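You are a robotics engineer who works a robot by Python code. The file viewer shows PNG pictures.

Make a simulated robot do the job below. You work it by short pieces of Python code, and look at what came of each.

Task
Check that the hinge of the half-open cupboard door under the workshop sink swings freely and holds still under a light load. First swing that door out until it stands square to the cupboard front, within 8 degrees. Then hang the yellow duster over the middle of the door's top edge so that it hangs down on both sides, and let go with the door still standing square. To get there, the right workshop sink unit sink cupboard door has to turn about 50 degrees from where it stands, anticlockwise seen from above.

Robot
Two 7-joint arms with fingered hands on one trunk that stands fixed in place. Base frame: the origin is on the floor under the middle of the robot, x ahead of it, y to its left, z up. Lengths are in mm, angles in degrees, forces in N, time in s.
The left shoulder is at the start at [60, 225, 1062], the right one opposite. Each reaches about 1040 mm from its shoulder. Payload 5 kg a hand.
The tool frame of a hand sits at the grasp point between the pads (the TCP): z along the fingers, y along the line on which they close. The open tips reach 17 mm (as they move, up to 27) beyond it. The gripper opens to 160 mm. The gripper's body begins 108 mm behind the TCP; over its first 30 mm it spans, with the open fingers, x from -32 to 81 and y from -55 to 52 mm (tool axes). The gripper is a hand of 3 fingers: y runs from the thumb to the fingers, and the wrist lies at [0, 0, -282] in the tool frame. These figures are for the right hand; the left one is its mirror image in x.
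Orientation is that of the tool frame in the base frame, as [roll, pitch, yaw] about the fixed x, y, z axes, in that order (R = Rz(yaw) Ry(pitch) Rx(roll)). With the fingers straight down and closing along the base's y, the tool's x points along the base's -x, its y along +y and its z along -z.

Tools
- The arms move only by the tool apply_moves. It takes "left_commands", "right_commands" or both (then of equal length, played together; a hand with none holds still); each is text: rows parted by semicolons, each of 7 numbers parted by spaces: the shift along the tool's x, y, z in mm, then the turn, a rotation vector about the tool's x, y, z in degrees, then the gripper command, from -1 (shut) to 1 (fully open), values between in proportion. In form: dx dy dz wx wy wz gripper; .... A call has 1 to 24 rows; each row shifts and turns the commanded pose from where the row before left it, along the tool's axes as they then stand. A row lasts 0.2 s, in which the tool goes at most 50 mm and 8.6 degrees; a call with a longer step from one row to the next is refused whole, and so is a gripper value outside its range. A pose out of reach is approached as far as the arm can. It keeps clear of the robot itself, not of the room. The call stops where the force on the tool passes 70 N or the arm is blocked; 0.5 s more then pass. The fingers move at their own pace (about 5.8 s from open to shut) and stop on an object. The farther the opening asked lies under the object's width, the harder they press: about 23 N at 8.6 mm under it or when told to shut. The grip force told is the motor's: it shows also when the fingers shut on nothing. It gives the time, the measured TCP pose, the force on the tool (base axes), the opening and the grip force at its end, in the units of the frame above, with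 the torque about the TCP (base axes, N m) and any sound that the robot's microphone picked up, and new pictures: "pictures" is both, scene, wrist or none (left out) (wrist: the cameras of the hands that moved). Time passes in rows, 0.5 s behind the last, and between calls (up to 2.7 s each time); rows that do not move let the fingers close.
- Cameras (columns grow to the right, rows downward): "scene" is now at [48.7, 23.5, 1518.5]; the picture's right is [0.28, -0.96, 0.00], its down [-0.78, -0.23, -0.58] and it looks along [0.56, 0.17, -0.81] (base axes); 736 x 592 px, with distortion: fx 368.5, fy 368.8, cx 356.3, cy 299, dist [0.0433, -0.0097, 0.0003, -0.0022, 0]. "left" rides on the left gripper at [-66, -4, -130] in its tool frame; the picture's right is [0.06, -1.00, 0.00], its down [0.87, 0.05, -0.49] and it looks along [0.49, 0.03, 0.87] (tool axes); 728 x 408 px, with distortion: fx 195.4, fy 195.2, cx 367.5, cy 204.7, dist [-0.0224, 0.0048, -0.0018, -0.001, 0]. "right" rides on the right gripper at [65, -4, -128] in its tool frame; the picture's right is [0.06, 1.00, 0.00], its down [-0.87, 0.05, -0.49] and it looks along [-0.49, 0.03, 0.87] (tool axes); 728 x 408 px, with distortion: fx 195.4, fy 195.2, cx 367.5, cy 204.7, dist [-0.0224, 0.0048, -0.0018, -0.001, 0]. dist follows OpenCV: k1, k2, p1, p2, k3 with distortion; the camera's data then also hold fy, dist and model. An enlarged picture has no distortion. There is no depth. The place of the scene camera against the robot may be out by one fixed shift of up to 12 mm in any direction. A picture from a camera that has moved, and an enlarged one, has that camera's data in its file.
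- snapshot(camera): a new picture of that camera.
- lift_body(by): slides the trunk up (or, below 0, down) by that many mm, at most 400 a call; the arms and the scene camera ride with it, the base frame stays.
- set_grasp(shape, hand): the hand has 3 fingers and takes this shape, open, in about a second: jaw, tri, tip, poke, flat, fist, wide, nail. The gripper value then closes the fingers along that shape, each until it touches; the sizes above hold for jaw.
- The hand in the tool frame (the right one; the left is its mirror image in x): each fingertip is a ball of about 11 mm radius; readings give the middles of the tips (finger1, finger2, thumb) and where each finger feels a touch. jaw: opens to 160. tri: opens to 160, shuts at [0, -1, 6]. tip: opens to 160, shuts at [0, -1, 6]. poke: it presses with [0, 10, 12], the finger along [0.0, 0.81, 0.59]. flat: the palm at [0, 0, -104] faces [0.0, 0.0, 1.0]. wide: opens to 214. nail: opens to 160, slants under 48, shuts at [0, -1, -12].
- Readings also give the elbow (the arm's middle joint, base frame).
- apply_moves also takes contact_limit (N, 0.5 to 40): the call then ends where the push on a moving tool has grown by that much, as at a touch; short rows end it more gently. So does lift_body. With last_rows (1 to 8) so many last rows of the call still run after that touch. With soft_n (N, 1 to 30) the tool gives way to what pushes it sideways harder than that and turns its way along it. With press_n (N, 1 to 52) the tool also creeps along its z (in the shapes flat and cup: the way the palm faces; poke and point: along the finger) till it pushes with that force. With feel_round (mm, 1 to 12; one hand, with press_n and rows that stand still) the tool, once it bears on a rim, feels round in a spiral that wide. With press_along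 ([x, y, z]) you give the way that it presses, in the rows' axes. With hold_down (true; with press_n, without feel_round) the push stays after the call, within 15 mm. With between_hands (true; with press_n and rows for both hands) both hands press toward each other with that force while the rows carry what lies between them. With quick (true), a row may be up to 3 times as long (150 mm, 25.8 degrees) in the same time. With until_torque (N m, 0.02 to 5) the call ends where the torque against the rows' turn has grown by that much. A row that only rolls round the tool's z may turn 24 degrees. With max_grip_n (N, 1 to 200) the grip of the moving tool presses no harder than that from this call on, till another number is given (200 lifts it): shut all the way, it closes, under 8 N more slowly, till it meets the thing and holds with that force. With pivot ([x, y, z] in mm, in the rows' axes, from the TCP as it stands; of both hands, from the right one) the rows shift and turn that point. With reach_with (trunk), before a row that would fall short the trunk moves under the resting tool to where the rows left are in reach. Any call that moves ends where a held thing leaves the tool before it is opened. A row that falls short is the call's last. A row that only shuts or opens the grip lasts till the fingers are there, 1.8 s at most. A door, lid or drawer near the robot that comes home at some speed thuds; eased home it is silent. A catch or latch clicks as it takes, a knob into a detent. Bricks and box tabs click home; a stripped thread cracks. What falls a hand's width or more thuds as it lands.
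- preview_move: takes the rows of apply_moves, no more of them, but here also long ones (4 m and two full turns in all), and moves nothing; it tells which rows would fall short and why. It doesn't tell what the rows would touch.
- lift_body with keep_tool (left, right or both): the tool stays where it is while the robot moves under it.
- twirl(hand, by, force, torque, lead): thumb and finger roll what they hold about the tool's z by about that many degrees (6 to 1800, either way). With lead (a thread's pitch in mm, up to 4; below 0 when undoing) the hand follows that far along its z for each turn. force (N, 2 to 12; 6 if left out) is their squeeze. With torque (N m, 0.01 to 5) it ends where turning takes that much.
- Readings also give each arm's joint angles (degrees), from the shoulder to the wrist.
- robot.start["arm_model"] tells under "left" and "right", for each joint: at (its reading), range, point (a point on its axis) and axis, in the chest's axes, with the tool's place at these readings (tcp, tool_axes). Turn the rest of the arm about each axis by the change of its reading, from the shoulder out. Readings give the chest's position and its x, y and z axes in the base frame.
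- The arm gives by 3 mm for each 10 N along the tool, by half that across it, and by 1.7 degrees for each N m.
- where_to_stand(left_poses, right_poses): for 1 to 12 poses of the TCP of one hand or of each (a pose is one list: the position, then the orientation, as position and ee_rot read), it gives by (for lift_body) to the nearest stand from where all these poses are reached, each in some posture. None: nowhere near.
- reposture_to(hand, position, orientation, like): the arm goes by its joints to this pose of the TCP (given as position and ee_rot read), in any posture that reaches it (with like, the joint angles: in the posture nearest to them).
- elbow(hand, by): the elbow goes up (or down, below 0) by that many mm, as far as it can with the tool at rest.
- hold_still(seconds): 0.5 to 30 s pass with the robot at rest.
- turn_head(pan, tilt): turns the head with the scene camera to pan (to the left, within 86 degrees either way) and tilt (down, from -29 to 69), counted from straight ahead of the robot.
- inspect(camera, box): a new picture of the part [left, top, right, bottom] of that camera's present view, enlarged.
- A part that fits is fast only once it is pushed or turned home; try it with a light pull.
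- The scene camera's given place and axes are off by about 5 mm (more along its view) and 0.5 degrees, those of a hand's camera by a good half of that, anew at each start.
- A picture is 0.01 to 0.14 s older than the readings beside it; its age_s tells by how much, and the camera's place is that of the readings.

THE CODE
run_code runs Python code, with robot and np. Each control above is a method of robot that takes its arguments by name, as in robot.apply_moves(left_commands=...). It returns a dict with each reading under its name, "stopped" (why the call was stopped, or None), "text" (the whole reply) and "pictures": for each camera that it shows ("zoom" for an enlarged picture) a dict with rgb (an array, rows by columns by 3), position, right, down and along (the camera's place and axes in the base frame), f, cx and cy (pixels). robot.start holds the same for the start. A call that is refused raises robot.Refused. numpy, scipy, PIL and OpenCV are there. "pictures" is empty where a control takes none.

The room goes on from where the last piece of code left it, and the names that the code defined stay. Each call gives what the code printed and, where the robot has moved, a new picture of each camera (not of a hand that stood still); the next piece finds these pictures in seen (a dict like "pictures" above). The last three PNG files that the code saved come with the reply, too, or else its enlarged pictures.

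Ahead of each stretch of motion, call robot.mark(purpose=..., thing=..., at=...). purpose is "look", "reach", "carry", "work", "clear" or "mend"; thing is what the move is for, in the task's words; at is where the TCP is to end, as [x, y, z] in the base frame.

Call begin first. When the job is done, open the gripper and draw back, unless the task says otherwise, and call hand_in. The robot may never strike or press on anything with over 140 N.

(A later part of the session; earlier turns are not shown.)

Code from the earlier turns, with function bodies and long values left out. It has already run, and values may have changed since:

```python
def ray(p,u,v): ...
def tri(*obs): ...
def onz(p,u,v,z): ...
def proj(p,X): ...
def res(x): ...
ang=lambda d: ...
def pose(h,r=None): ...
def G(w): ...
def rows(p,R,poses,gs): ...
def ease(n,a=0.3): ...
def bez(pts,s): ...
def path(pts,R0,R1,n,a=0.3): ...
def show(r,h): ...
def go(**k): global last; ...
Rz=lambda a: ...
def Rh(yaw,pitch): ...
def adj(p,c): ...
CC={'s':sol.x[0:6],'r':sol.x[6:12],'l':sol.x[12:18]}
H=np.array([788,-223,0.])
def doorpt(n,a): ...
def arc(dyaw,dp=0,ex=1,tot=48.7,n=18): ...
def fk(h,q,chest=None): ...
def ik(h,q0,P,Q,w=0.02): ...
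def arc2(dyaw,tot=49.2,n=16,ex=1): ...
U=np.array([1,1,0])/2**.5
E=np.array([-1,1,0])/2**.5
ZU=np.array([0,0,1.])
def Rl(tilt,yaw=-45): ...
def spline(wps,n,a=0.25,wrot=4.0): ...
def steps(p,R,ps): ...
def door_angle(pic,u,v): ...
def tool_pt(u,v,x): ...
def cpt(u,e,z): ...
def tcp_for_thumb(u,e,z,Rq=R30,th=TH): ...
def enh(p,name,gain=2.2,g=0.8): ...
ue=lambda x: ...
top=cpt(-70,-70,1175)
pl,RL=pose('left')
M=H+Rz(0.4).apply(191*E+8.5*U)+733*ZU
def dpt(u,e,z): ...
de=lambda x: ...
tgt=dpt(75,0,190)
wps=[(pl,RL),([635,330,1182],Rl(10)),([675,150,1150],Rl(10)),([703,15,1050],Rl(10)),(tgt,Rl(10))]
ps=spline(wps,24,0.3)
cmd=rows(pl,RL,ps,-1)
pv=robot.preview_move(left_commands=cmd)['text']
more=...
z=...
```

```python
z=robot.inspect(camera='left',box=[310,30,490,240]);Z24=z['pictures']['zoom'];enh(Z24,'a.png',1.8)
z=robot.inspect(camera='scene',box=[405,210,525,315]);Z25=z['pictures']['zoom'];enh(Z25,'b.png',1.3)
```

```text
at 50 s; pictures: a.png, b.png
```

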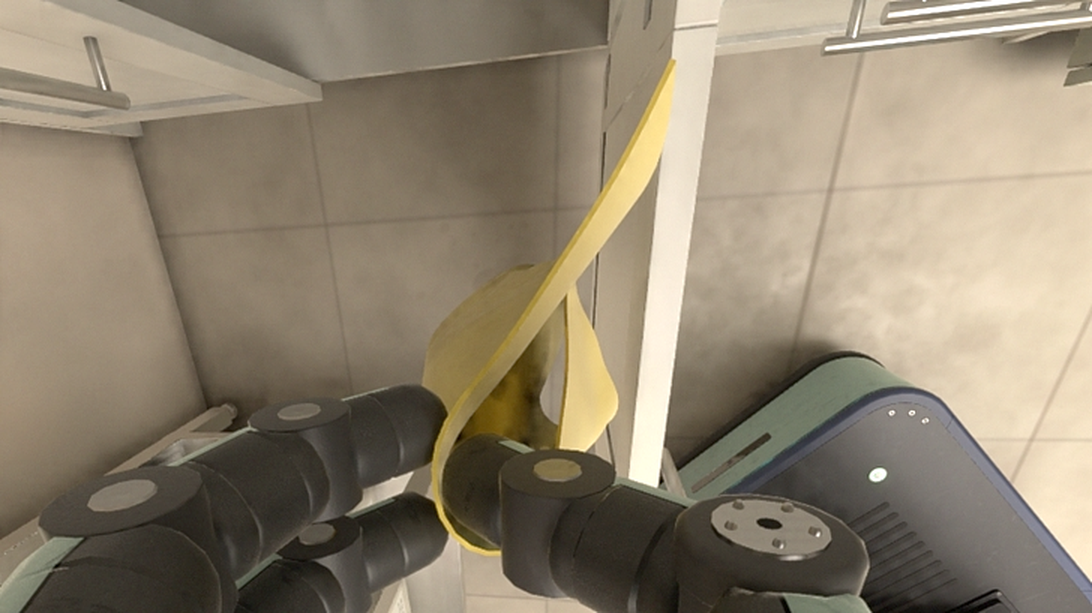

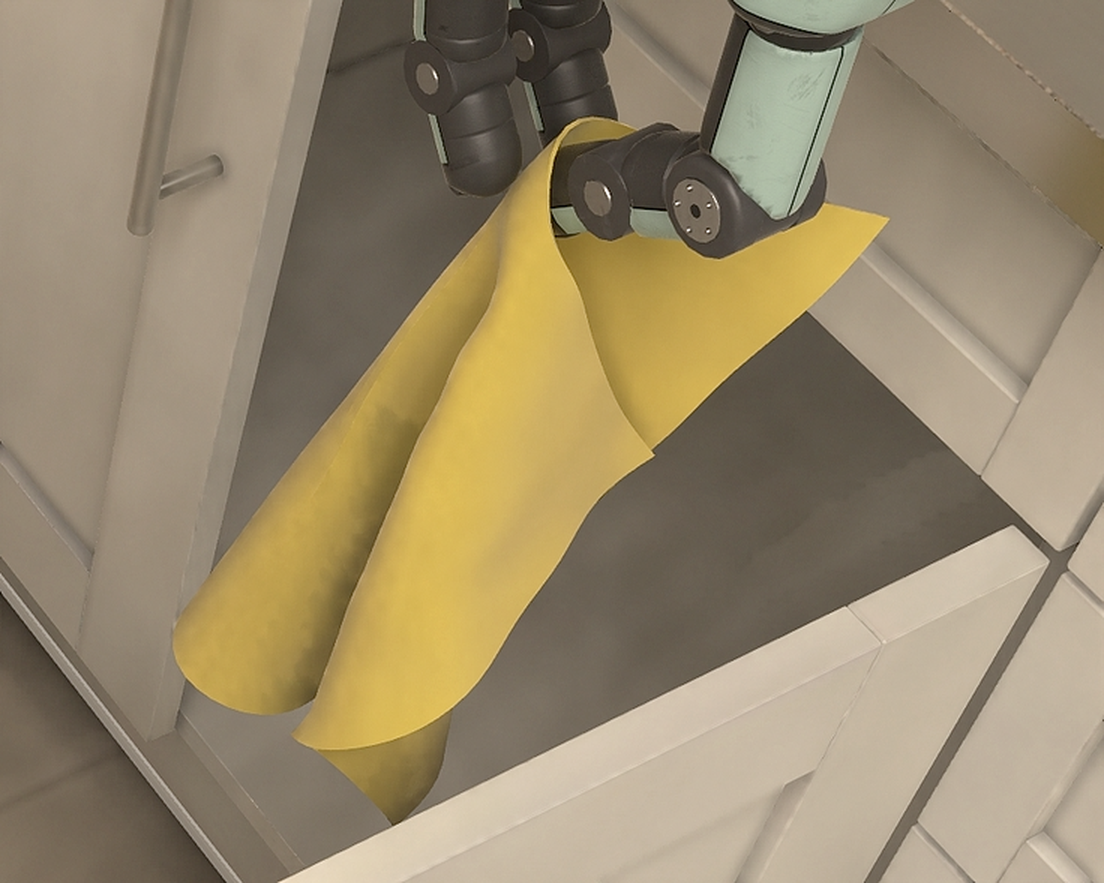

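```python
A=adj(Z25,CC['s']);B=adj(Z24,CC['l'])
print('nr',de(tri((A,889/1.5,218/1.5),(B,675/1.5,60/1.5))[0]),'nl',de(tri((A,654/1.5,456/1.5),(B,569/1.5,285/1.5))[0]))
pl,RL=pose('left')
wps=[(pl,RL),(dpt(58,4,138),Rl(11)),(dpt(5,6,124),Rl(18)),(dpt(-58,8,108),Rl(32)),(dpt(-103,8,65),Rl(46)),(dpt(-122,8,12),Rl(56))]
ps=spline(wps,20,0.25)
cmd=rows(pl,RL,ps,-1)
pv=robot.preview_move(left_commands=cmd)['text'];print(pv,steps(pl,RL,ps))
def looks():
    global ZS,ZL
    ZS=robot.inspect(camera='scene',box=[370,220,570,400])['pictures']['zoom'];enh(ZS,'a.png',1.2)
    ZL=robot.inspect(camera='left',box=[160,20,520,300])['pictures']['zoom'];enh(ZL,'b.png',1.4)
if 'every row is in reach' in pv:
    r=go(left_commands=cmd);looks()
```

```text
nr (30, -86, 169) nl (44, -37, 86)
every row is in reach
left fingertips at the last pose, as now bent (base frame): [[585.0, -170.0, 749.0], [565.0, -147.0, 752.0], [566.0, -168.0, 736.0]] (np.float64(22.35225825193559), np.float64(4.082111293137707))
time: 54.7
left_position: [569.0, -165.4, 745.3]
left_ee_rot: [124.3, 0.2, 135.1]
left_ft_force: [-0.2, 0.8, -0.8]
left_moment: [-0.02, 0.01, 0.0]
left_grip_width: 6.1
left_gripper_force: 23.1
left_shape: jaw
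left_fingertips: [[-14.5, 9.2, 3.4], [15.1, 11.6, 5.5], [0.3, -9.4, 2.7]]
left_joint angles: [-60.2, 89.5, -10.8, 67.5, -82.1, 85.4, 113.9]
left_elbow: [267.6, -110.7, 1147.1]
right_position: [361.7, -418.9, 1062.0]
right_ee_rot: [-179.7, -0.1, 164.9]
right_ft_force: [-0.5, -0.3, 0.4]
right_moment: [0.03, 0.01, -0.03]
right_grip_width: 160.1
right_gripper_force: 0.1
right_shape: jaw
right_fingertips: [[14.9, 91.7, 6.4], [-15.7, 91.1, 5.6], [-0.3, -91.8, 4.8]]
right_joint angles: [-76.5, 34.0, -121.8, 118.4, -142.2, -78.1, 76.3]
right_elbow: [140.0, -162.0, 1451.6]
left joints allow a turn about the tool's z of: [280.0, -60.0]
trunk travel left (down, up): [-450.0, 140.0]
chest position: [0.4, 0.3, 1061.4]
chest axes: [[1.0, 0.0, -0.0001], [0.0, 1.0, 0.0001], [0.0001, -0.0001, 1.0]]
head pan, tilt: [16.5, 54.2]
at 56 s; pictures: scene, left, a.png, b.png
```

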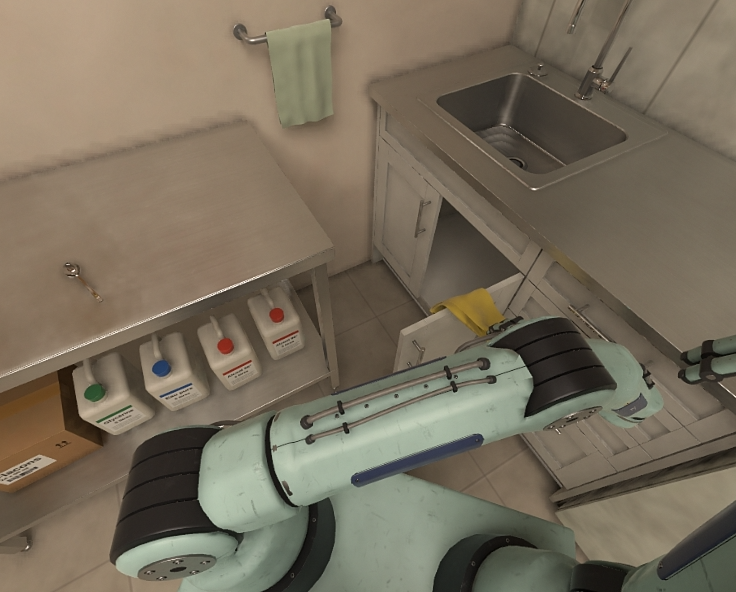

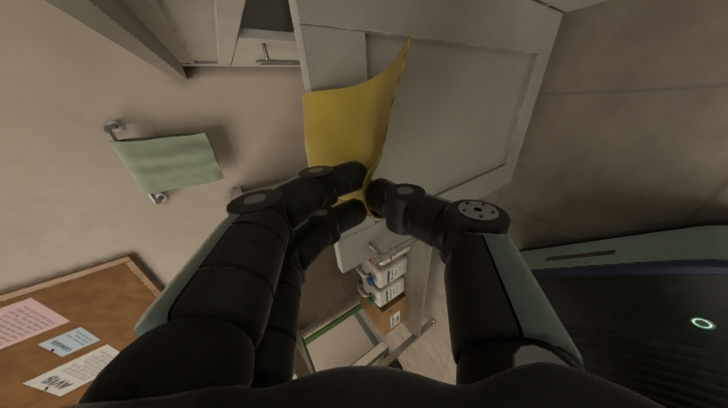

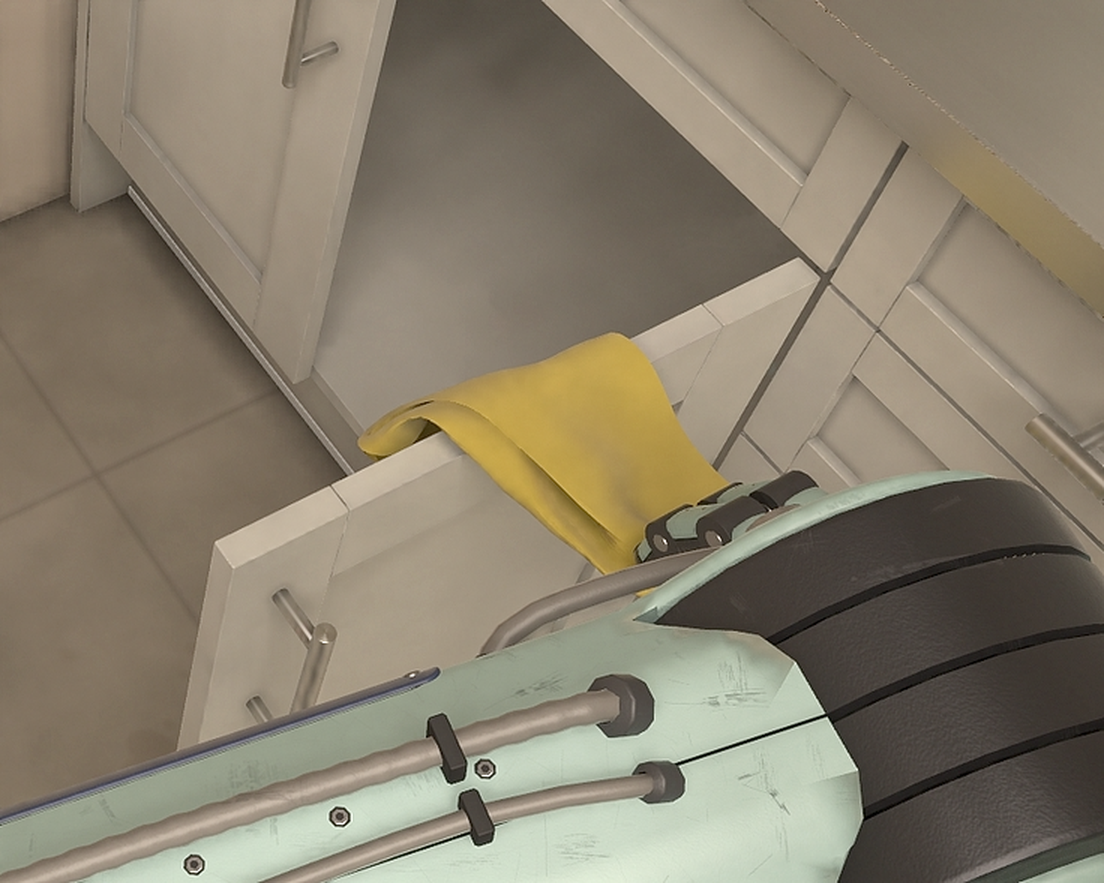

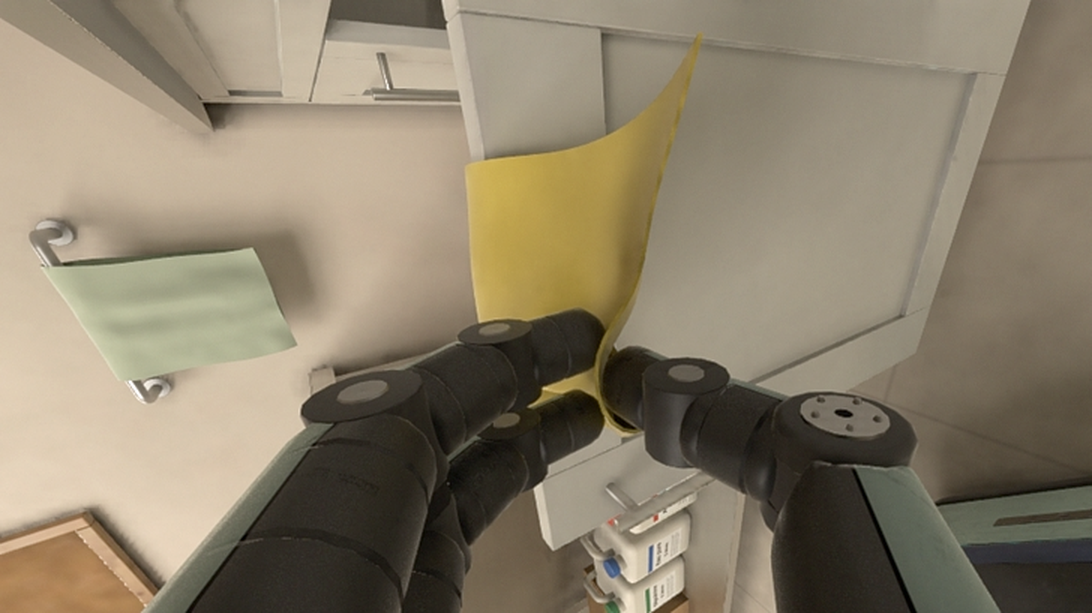

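```python
A=adj(ZS,CC['s'])
print([de(onz(A,u/1.5,v/1.5,738)) for u,v in[(440,432),(625,338)]],door_angle(ZS,232/1.5,567/1.5))
pl,RL=pose('left')
wps=[(pl,RL),(dpt(-106,11,-28),Rl(61)),(dpt(-70,14,-66),Rl(65))]
ps=spline(wps,8,0.35)
cmd=rows(pl,RL,ps,-1)
more=[(dpt(-130,14,-60),Rl(62)),(dpt(-175,50,60),Rl(40)),(dpt(-130,200,270),Rl(15)),(np.array([480,220,1100]),Rl(5))]
pv=robot.preview_move(left_commands=rows(pl,RL,ps+more,-1))['text'];print(pv,steps(pl,RL,ps))
if 'every row is in reach' in pv:
    r=go(left_commands=cmd);looks()
```

```text
[(5, 58, 5), (8, -65, 5)] (np.float64(135.21956272054294), np.float64(384.72857958915233))
left hand would fall short: row 10, 11, 12 (row 10: the arm would meet the other arm; short by 11.0 mm and 2.0 degrees; another posture of the arm reaches the last pose; with reach_with the robot looks for a place from which the rows are in reach)
left fingertips at the last pose, as now bent (base frame): [[494.0, 214.0, 1098.0], [475.0, 237.0, 1097.0], [471.0, 212.0, 1098.0]] (np.float64(18.47672540122279), np.float64(1.9796562931885244))
at 59 s; pictures: scene
```

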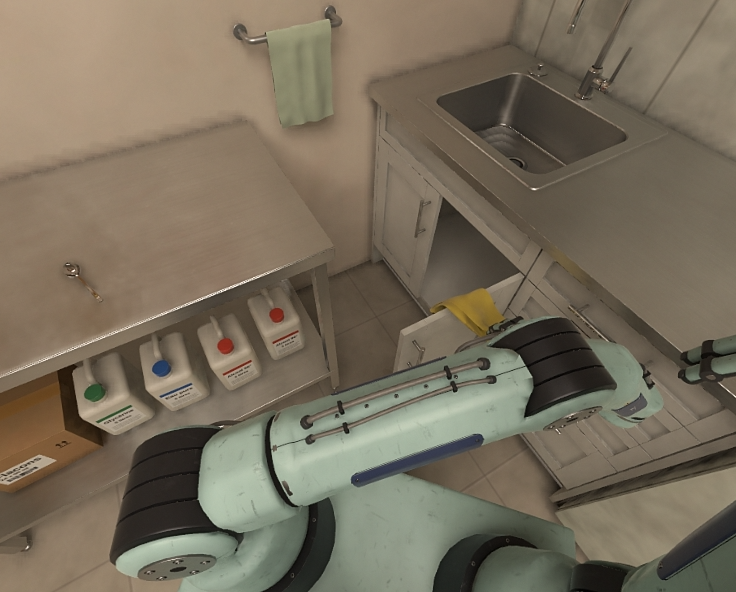

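```python
more=[(dpt(-122,16,-70),Rl(55)),(dpt(-135,45,20),Rl(35)),(dpt(-105,130,170),Rl(20)),(np.array([500,200,1080]),Rl(5))]
pv=robot.preview_move(left_commands=rows(pl,RL,ps+more,-1))['text'];print(pv,steps(pl,RL,ps))
if 'every row is in reach' in pv:
    r=go(left_commands=cmd);looks()
```

```text
every row is in reach
left fingertips at the last pose, as now bent (base frame): [[514.0, 194.0, 1078.0], [495.0, 217.0, 1077.0], [491.0, 192.0, 1078.0]] (np.float64(18.47672540122279), np.float64(1.9796562931885244))
time: 63.6
left_position: [598.2, -121.0, 666.9]
left_ee_rot: [114.5, -0.2, 135.3]
left_ft_force: [-0.5, 0.4, -0.5]
left_moment: [0.05, 0.03, 0.01]
left_grip_width: 5.9
left_gripper_force: 22.7
left_shape: jaw
left_fingertips: [[-14.5, 9.2, 3.4], [15.1, 11.6, 5.5], [0.3, -9.4, 2.7]]
left_joint angles: [-58.0, 103.2, -16.3, 59.0, -86.5, 87.2, 117.6]
left_elbow: [271.2, -118.6, 1049.7]
right_position: [361.8, -418.8, 1062.0]
right_ee_rot: [-179.7, -0.1, 164.9]
right_ft_force: [-0.4, -0.4, 0.4]
right_moment: [-0.01, 0.02, -0.02]
right_grip_width: 160.1
right_gripper_force: 0.0
right_shape: jaw
right_fingertips: [[14.9, 91.7, 6.4], [-15.7, 91.1, 5.6], [-0.3, -91.8, 4.8]]
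right_joint angles: [-76.6, 34.1, -121.9, 118.3, -142.1, -78.3, 76.4]
right_elbow: [142.0, -161.8, 1451.4]
left joints allow a turn about the tool's z of: [290.0, -50.0]
trunk travel left (down, up): [-450.0, 140.0]
chest position: [-0.2, 0.1, 1060.3]
chest axes: [[1.0, 0.0, -0.0001], [0.0, 1.0, 0.0001], [0.0001, -0.0001, 1.0]]
head pan, tilt: [16.5, 54.2]
at 64 s; pictures: scene, left, a.png, b.png
```

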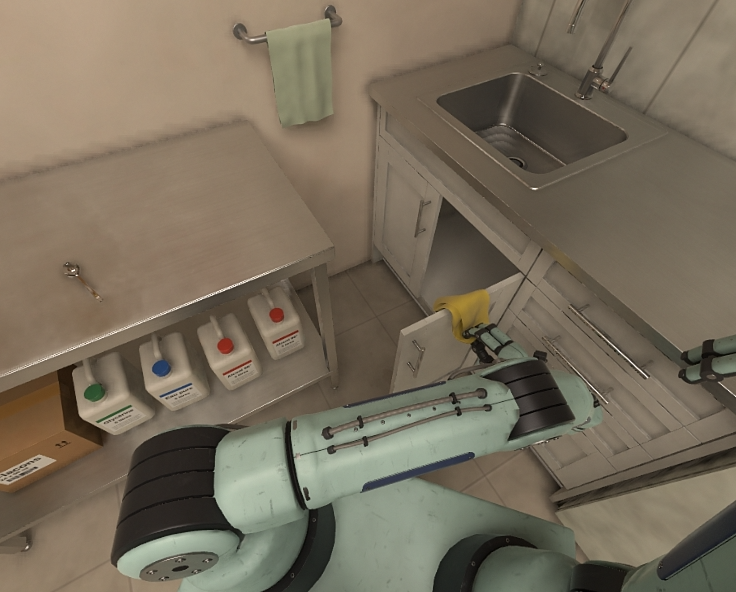

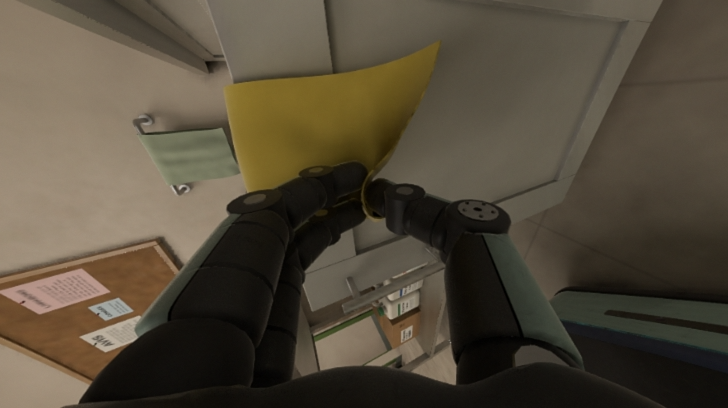

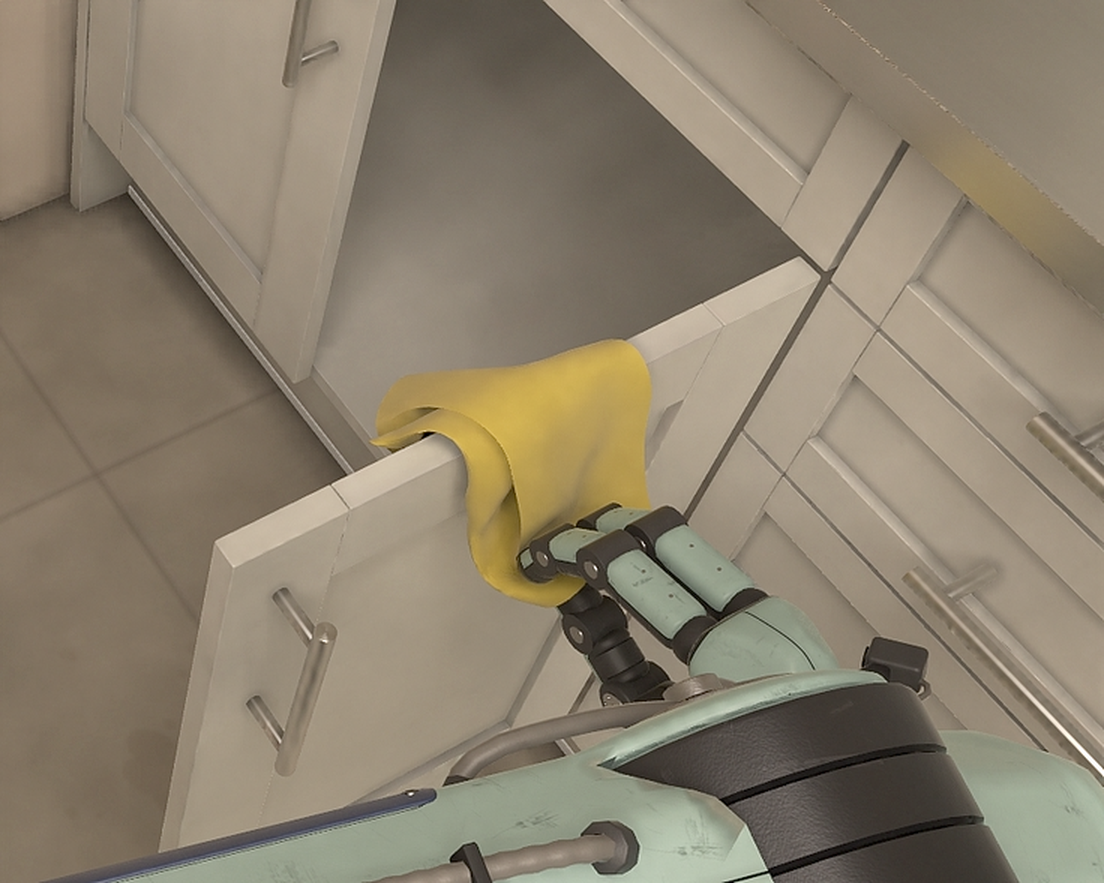

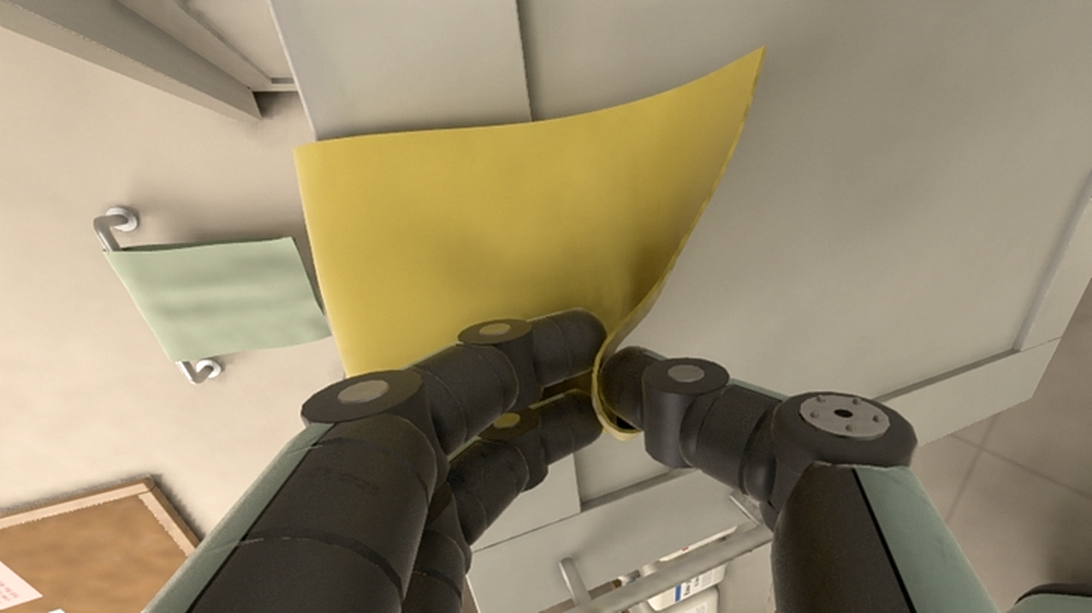

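```python
def onu(p,u,v,uu):
    o,d=ray(p,u,v);return o+d*(uu-(o-M)@U)/(d@U)
B=adj(ZL,CC['l']);A=adj(ZS,CC['s'])
for uu in(-12,-25,-40,-55):print(uu,de(onu(B,764/1.5,46/1.5,uu)),round(np.linalg.norm(onu(B,764/1.5,46/1.5,uu)-pose('left')[0])))
print(de(onu(B,316/1.5,141/1.5,-10)),de(onu(B,530/1.5,122/1.5,-9)))
for uu in(15,30,45,60):print(uu,de(onu(A,372/1.5,441/1.5,uu)))
z=robot.inspect(camera='right',box=[400,110,600,300]);enh(z['pictures']['zoom'],'a.png',1.3)
```

```text
-12 (-12, -89, -172) 160
-25 (-25, -87, -161) 146
-40 (-40, -83, -148) 131
-55 (-55, -80, -135) 118
(-10, -64, -2) (-9, -67, -71)
15 (15, 95, 9)
30 (30, 78, -22)
45 (45, 61, -54)
60 (60, 45, -86)
at 64 s; pictures: a.png
```

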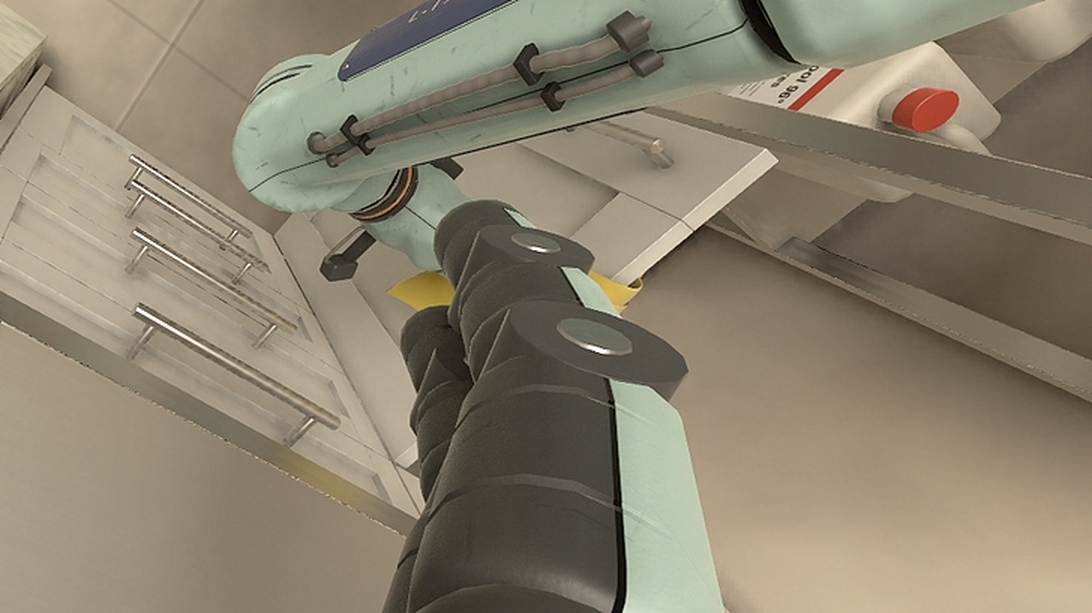

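```python
print(de(tri((B,764/1.5,46/1.5),(adj(z['pictures']['zoom'],CC['r']),386/1.5,292/1.5))[0]))
pl,RL=pose('left')
end=dpt(-124,16,-74)
ps=[(pl+np.array([0,0,-k]),RL) for k in(1,2,3,4)]
ps+=path([ps[-1][0],end],RL,Rl(55),7,0.45)
cmd=rows(pl,RL,ps,G(60))
pv=robot.preview_move(left_commands=cmd)['text'];print(pv)
if 'every row is in reach' in pv:
    robot.mark(purpose='clear',thing='yellow duster',at=[500,200,1080])
    r=go(left_commands=cmd);looks()
```

```text
(-79, -75, -113)
every row is in reach
left fingertips at the last pose, as now bent (base frame): [[575.0, -165.0, 664.0], [556.0, -142.0, 666.0], [556.0, -163.0, 651.0]]
time: 67.6
left_position: [560.7, -161.4, 658.9]
left_ee_rot: [125.3, 0.2, 134.7]
left_ft_force: [0.3, 0.3, 0.4]
left_moment: [0.01, -0.01, -0.02]
left_grip_width: 60.3
left_gripper_force: 0.1
left_shape: jaw
left_fingertips: [[-16.2, 39.9, 6.0], [15.2, 41.3, 5.6], [0.3, -42.0, 5.1]]
left_joint angles: [-58.1, 98.1, -9.6, 62.9, -83.0, 82.5, 119.0]
left_elbow: [269.1, -116.7, 1081.2]
right_position: [361.8, -418.9, 1062.0]
right_ee_rot: [-179.7, -0.1, 164.9]
right_ft_force: [-0.4, -0.9, -0.4]
right_moment: [0.01, -0.02, 0.02]
right_grip_width: 160.1
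right_gripper_force: 0.0
right_shape: jaw
right_fingertips: [[14.9, 91.7, 6.4], [-15.7, 91.1, 5.6], [-0.3, -91.8, 4.8]]
right_joint angles: [-76.6, 34.0, -121.9, 118.3, -142.1, -78.3, 76.4]
right_elbow: [142.0, -161.8, 1451.4]
left joints allow a turn about the tool's z of: [290.0, -50.0]
trunk travel left (down, up): [-450.0, 140.0]
chest position: [-0.2, 0.0, 1060.3]
chest axes: [[1.0, 0.0, -0.0001], [0.0, 1.0, 0.0001], [0.0001, -0.0001, 1.0]]
head pan, tilt: [16.5, 54.2]
at 68 s; pictures: scene, left, a.png, b.png
```

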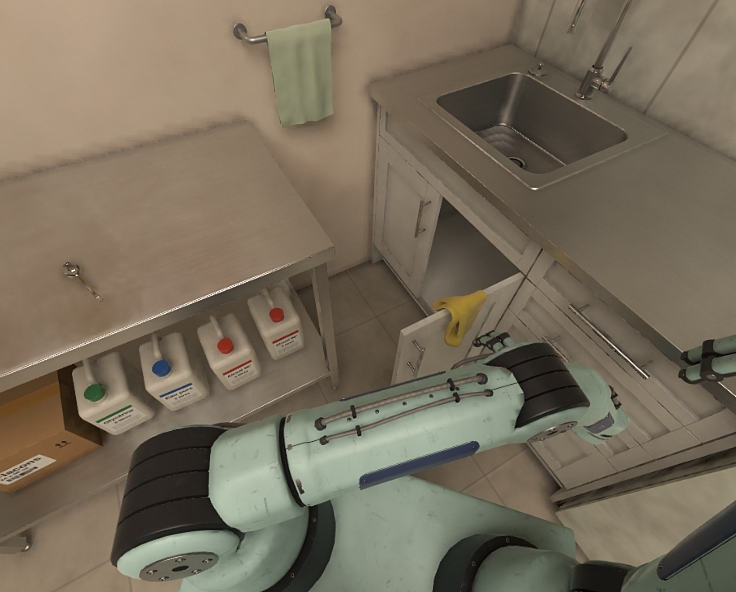

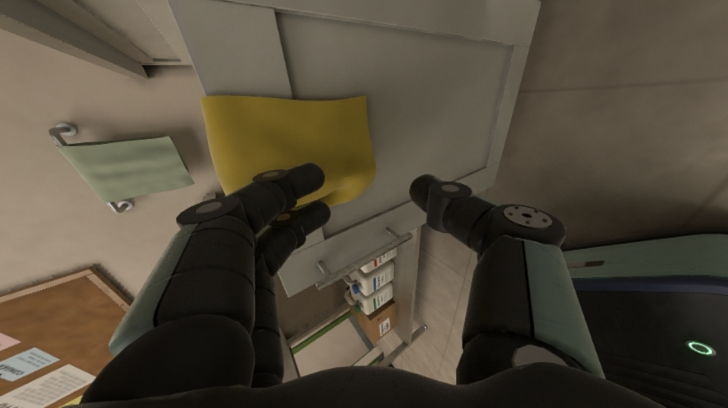

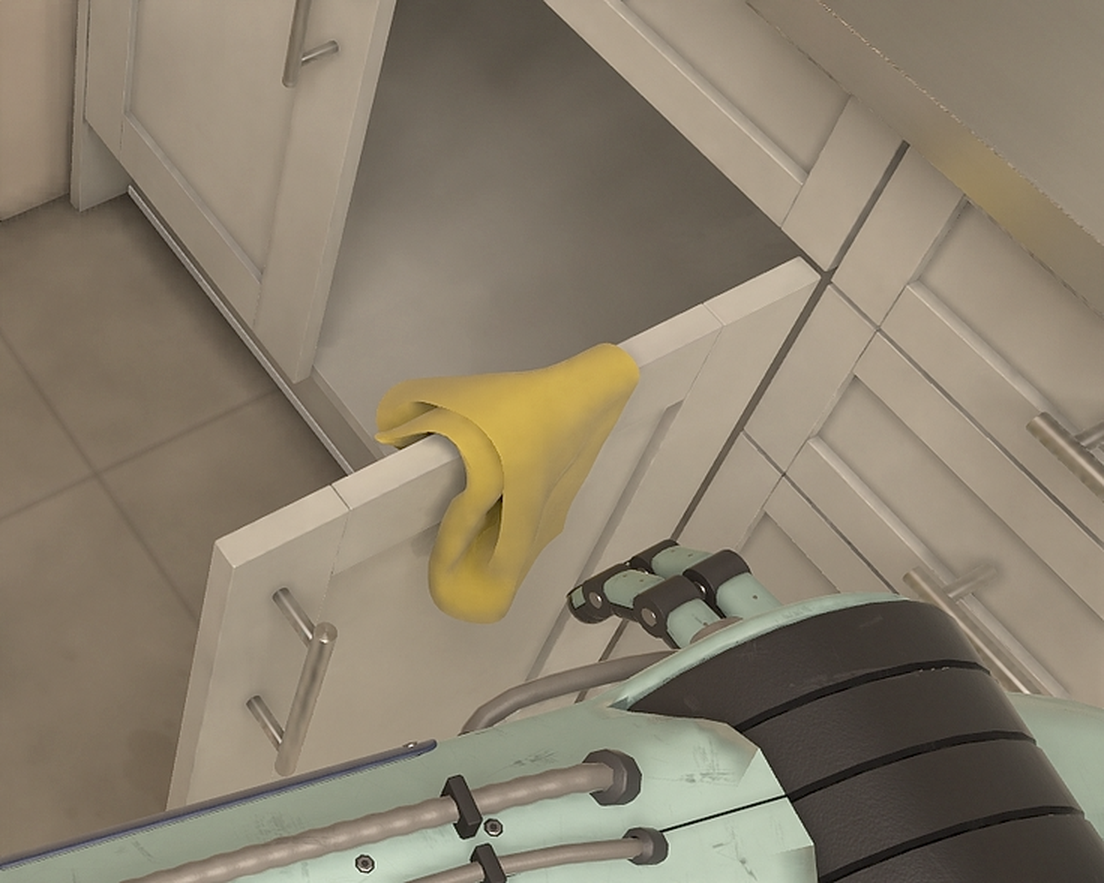

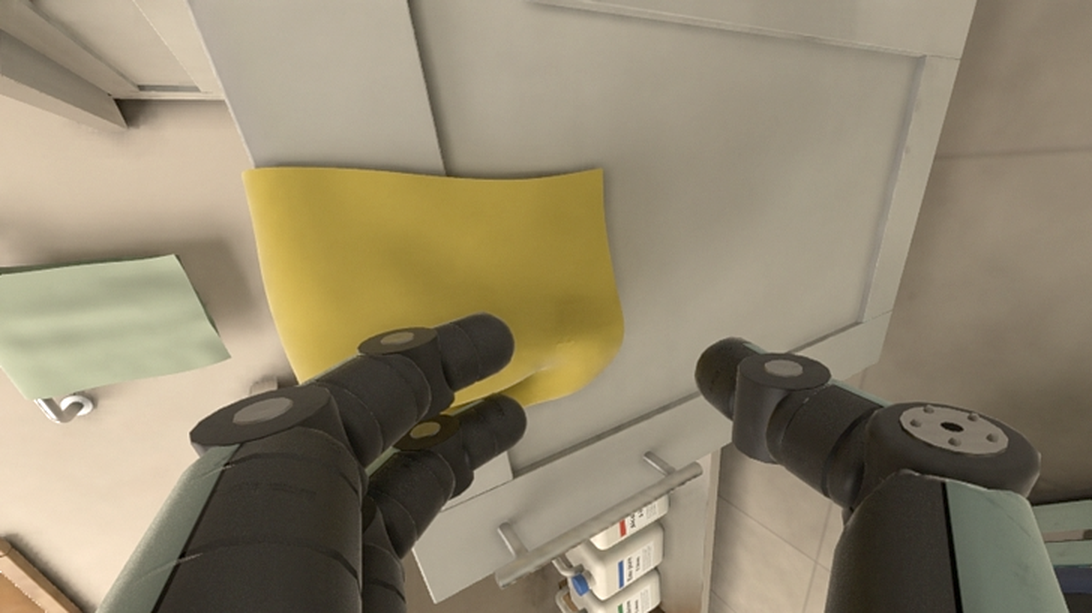

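```python
pl,RL=pose('left')
wps=[(pl,RL),(dpt(-133,35,30),Rl(35)),(dpt(-85,52,180),Rl(20)),(dpt(20,64,270),Rl(10)),(dpt(135,72,305),Rl(3))]
ps=spline(wps,19,0.25)
cmd=rows(pl,RL,ps,[G(60)]*2+[1]*17)
pv=robot.preview_move(left_commands=cmd)['text'];print(pv,steps(pl,RL,ps))
if 'every row is in reach' in pv:
    robot.mark(purpose='clear',thing='yellow duster',at=ps[-1][0].tolist())
    r=go(left_commands=cmd)
    ZS=robot.inspect(camera='scene',box=[370,220,570,400])['pictures']['zoom'];enh(ZS,'a.png',1.2)
    ZL=robot.inspect(camera='left',box=[350,20,530,190])['pictures']['zoom'];enh(ZL,'b.png',1.4)
```

```text
every row is in reach
left fingertips at the last pose, as now bent (base frame): [[739.0, 82.0, 1034.0], [718.0, 104.0, 1035.0], [670.0, 34.0, 1032.0]] (np.float64(38.878417935118115), np.float64(5.480209281831695))
time: 71.8
left_position: [700.2, 64.2, 1036.9]
left_ee_rot: [176.7, -0.2, 134.7]
left_ft_force: [0.6, 0.7, -0.1]
left_moment: [0.0, 0.02, 0.01]
left_grip_width: 159.9
left_gripper_force: 0.2
left_shape: jaw
left_fingertips: [[-16.0, 89.3, 7.0], [14.9, 90.9, 6.3], [0.1, -92.4, 6.2]]
left_joint angles: [-18.6, 48.2, 6.9, 57.2, -57.4, 99.7, 42.5]
left_elbow: [368.1, 205.4, 1325.0]
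right_position: [361.9, -418.6, 1062.0]
right_ee_rot: [-179.7, 0.0, 164.8]
right_ft_force: [0.3, 0.1, -0.5]
right_moment: [0.03, 0.02, 0.0]
right_grip_width: 160.1
right_gripper_force: 0.2
right_shape: jaw
right_fingertips: [[14.9, 91.7, 6.4], [-15.7, 91.1, 5.6], [-0.3, -91.8, 4.8]]
right_joint angles: [-76.6, 34.1, -121.9, 118.3, -142.1, -78.2, 76.3]
right_elbow: [142.0, -161.8, 1451.4]
left joints allow a turn about the tool's z of: [220.0, -220.0]
trunk travel left (down, up): [-450.0, 140.0]
chest position: [0.0, 0.4, 1060.6]
chest axes: [[1.0, 0.0, -0.0003], [0.0, 1.0, -0.0002], [0.0003, 0.0002, 1.0]]
head pan, tilt: [16.5, 54.2]
at 72 s; pictures: scene, left, a.png, b.png
```

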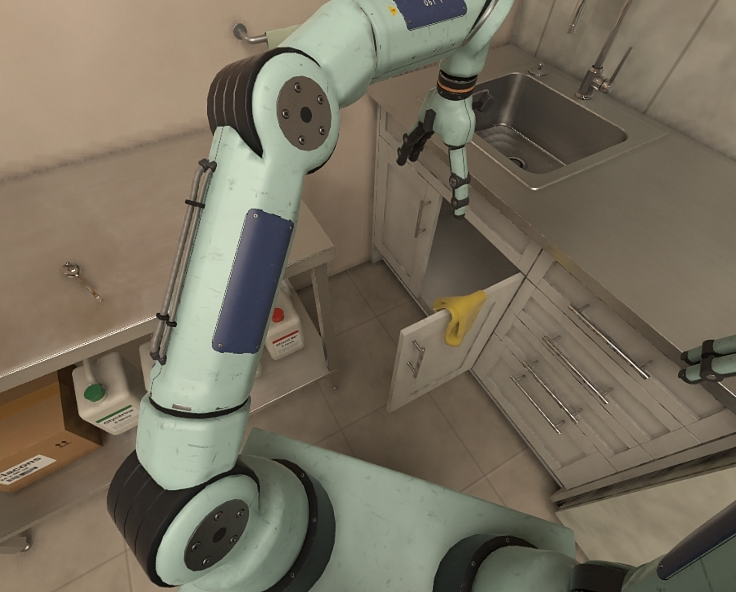

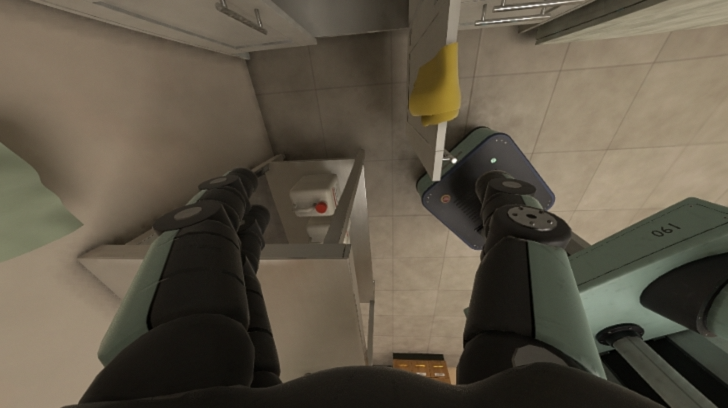

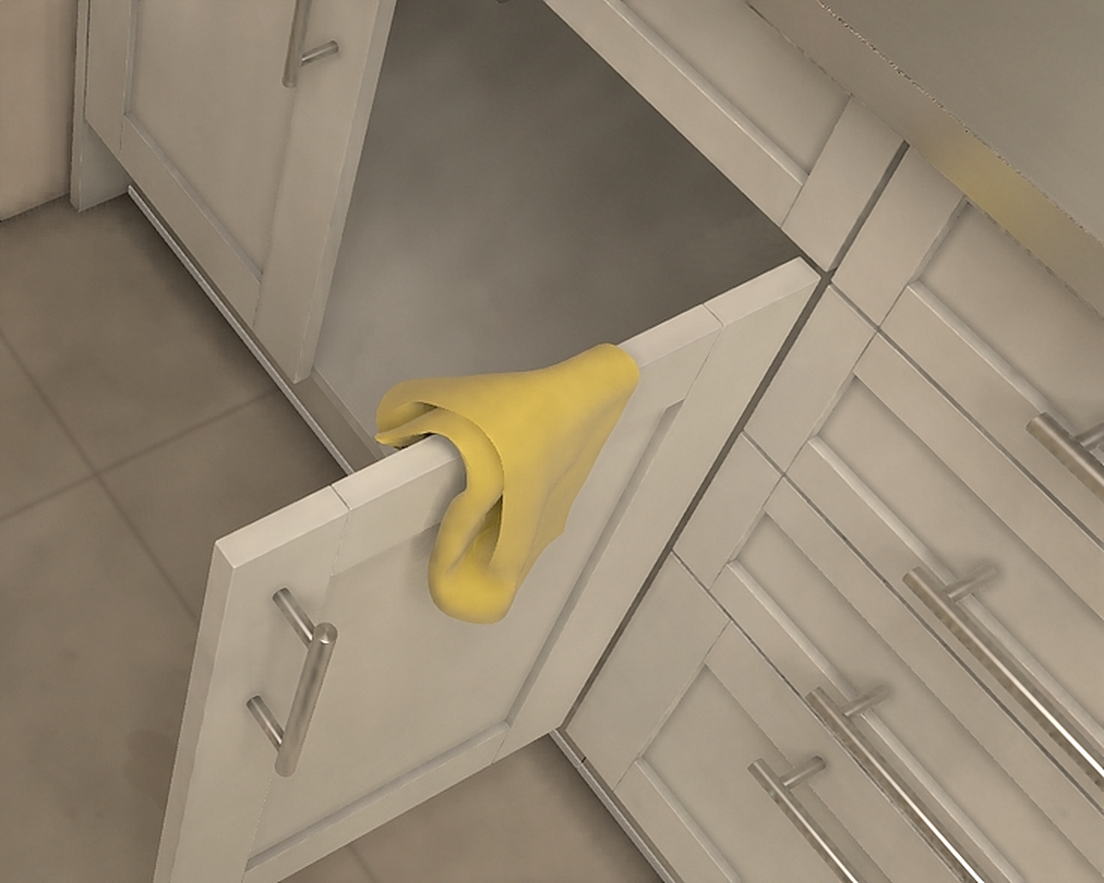

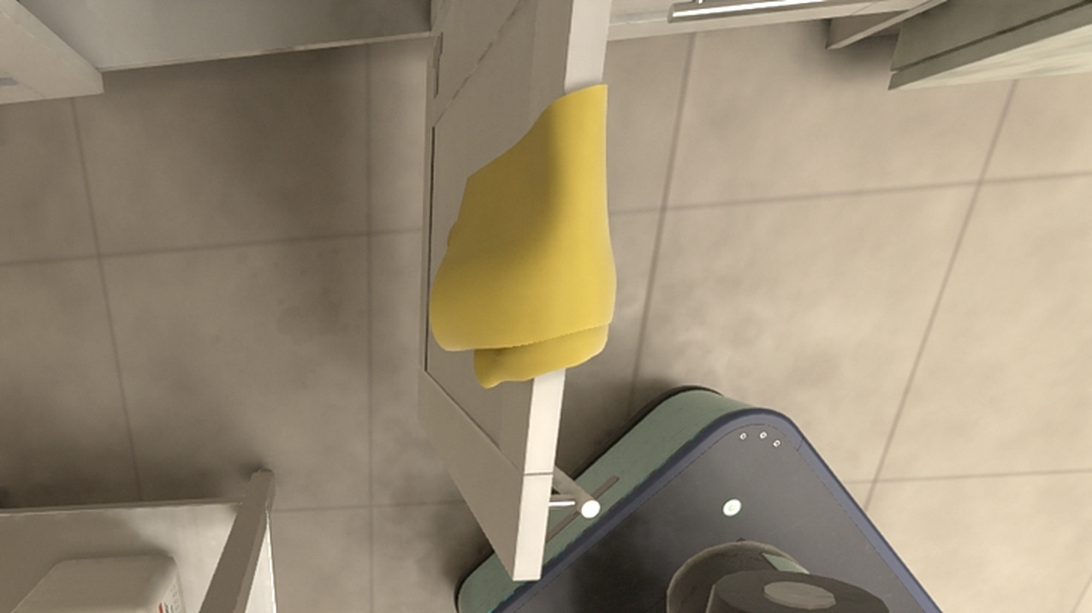

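```python
A=adj(ZS,CC['s']);B=adj(ZL,CC['l'])
print('door',door_angle(ZS,232/1.5,567/1.5),'by left cam',ang(onz(B,540/1.5,579/1.5,733)-onz(B,611/1.5,2/1.5,733)))
print('span on top',de(onz(B,585/1.5,88/1.5,735)),de(onz(B,548/1.5,373/1.5,735)))
print('inner corner',[de(onu(B,468/1.5,178/1.5,uu)) for uu in(10,20,30)])
print('inner fold',de(tri((A,378/1.5,405/1.5),(B,438/1.5,340/1.5))[0]),de(tri((A,376/1.5,438/1.5),(B,487/1.5,386/1.5))[0]))
def mask(p):
    a=p['rgb'].astype(int);return (a[...,0]-a[...,2]>65)&(a[...,1]-a[...,2]>45)
m0=mask(ZS)
r=robot.hold_still(seconds=4)
Z=robot.inspect(camera='scene',box=[370,220,570,400])['pictures']['zoom'];m1=mask(Z)
print(m0.sum(),m1.sum(),(m0^m1).sum(),np.argwhere(m0).mean(0),np.argwhere(m1).mean(0))
```

```text
door (np.float64(135.22297177057442), np.float64(385.0229191938214)) by left cam 134.90561375996467
span on top (-2, -58, 2) (1, 68, 2)
inner corner [(10, -48, -247), (20, -43, -186), (30, -38, -125)]
inner fold (57, 51, -42) (30, 76, -21)
14193 14171 344 [308.7 341.4] [308.5 341.1]
at 76 s; pictures: scene, 138_zoom.png
```

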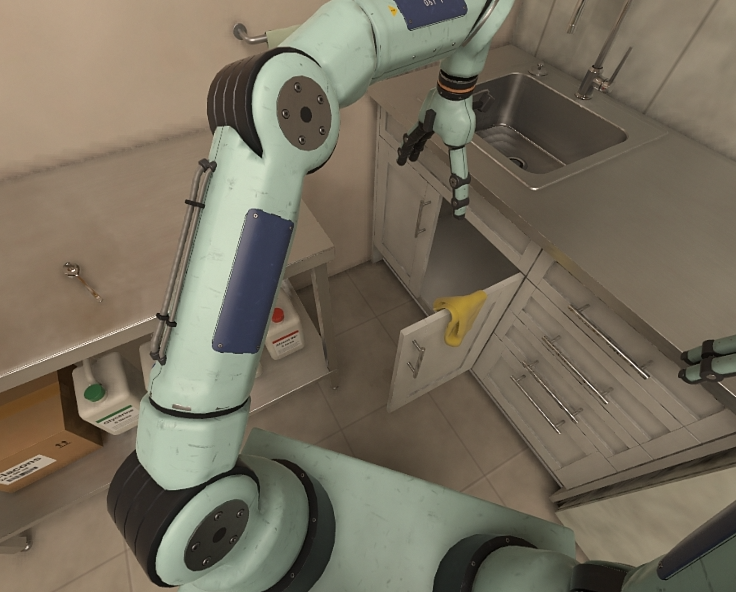

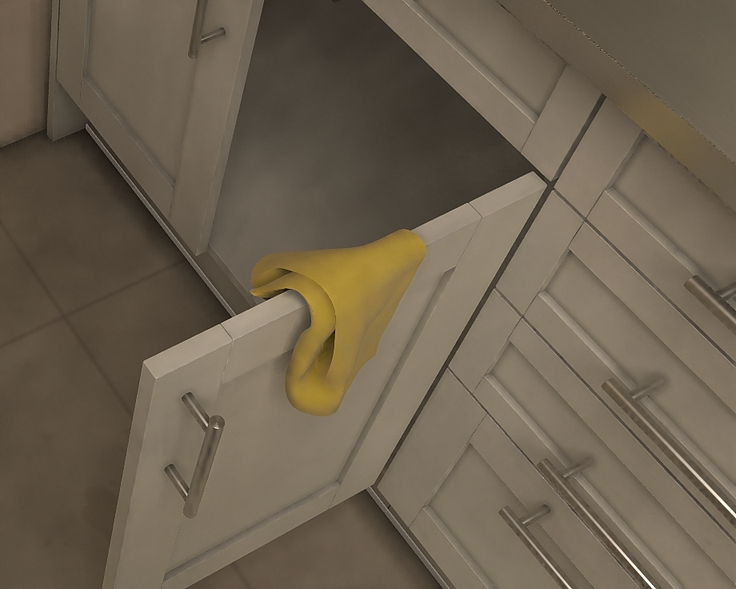

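Request:
hand_in()

```text
Handed in.
```

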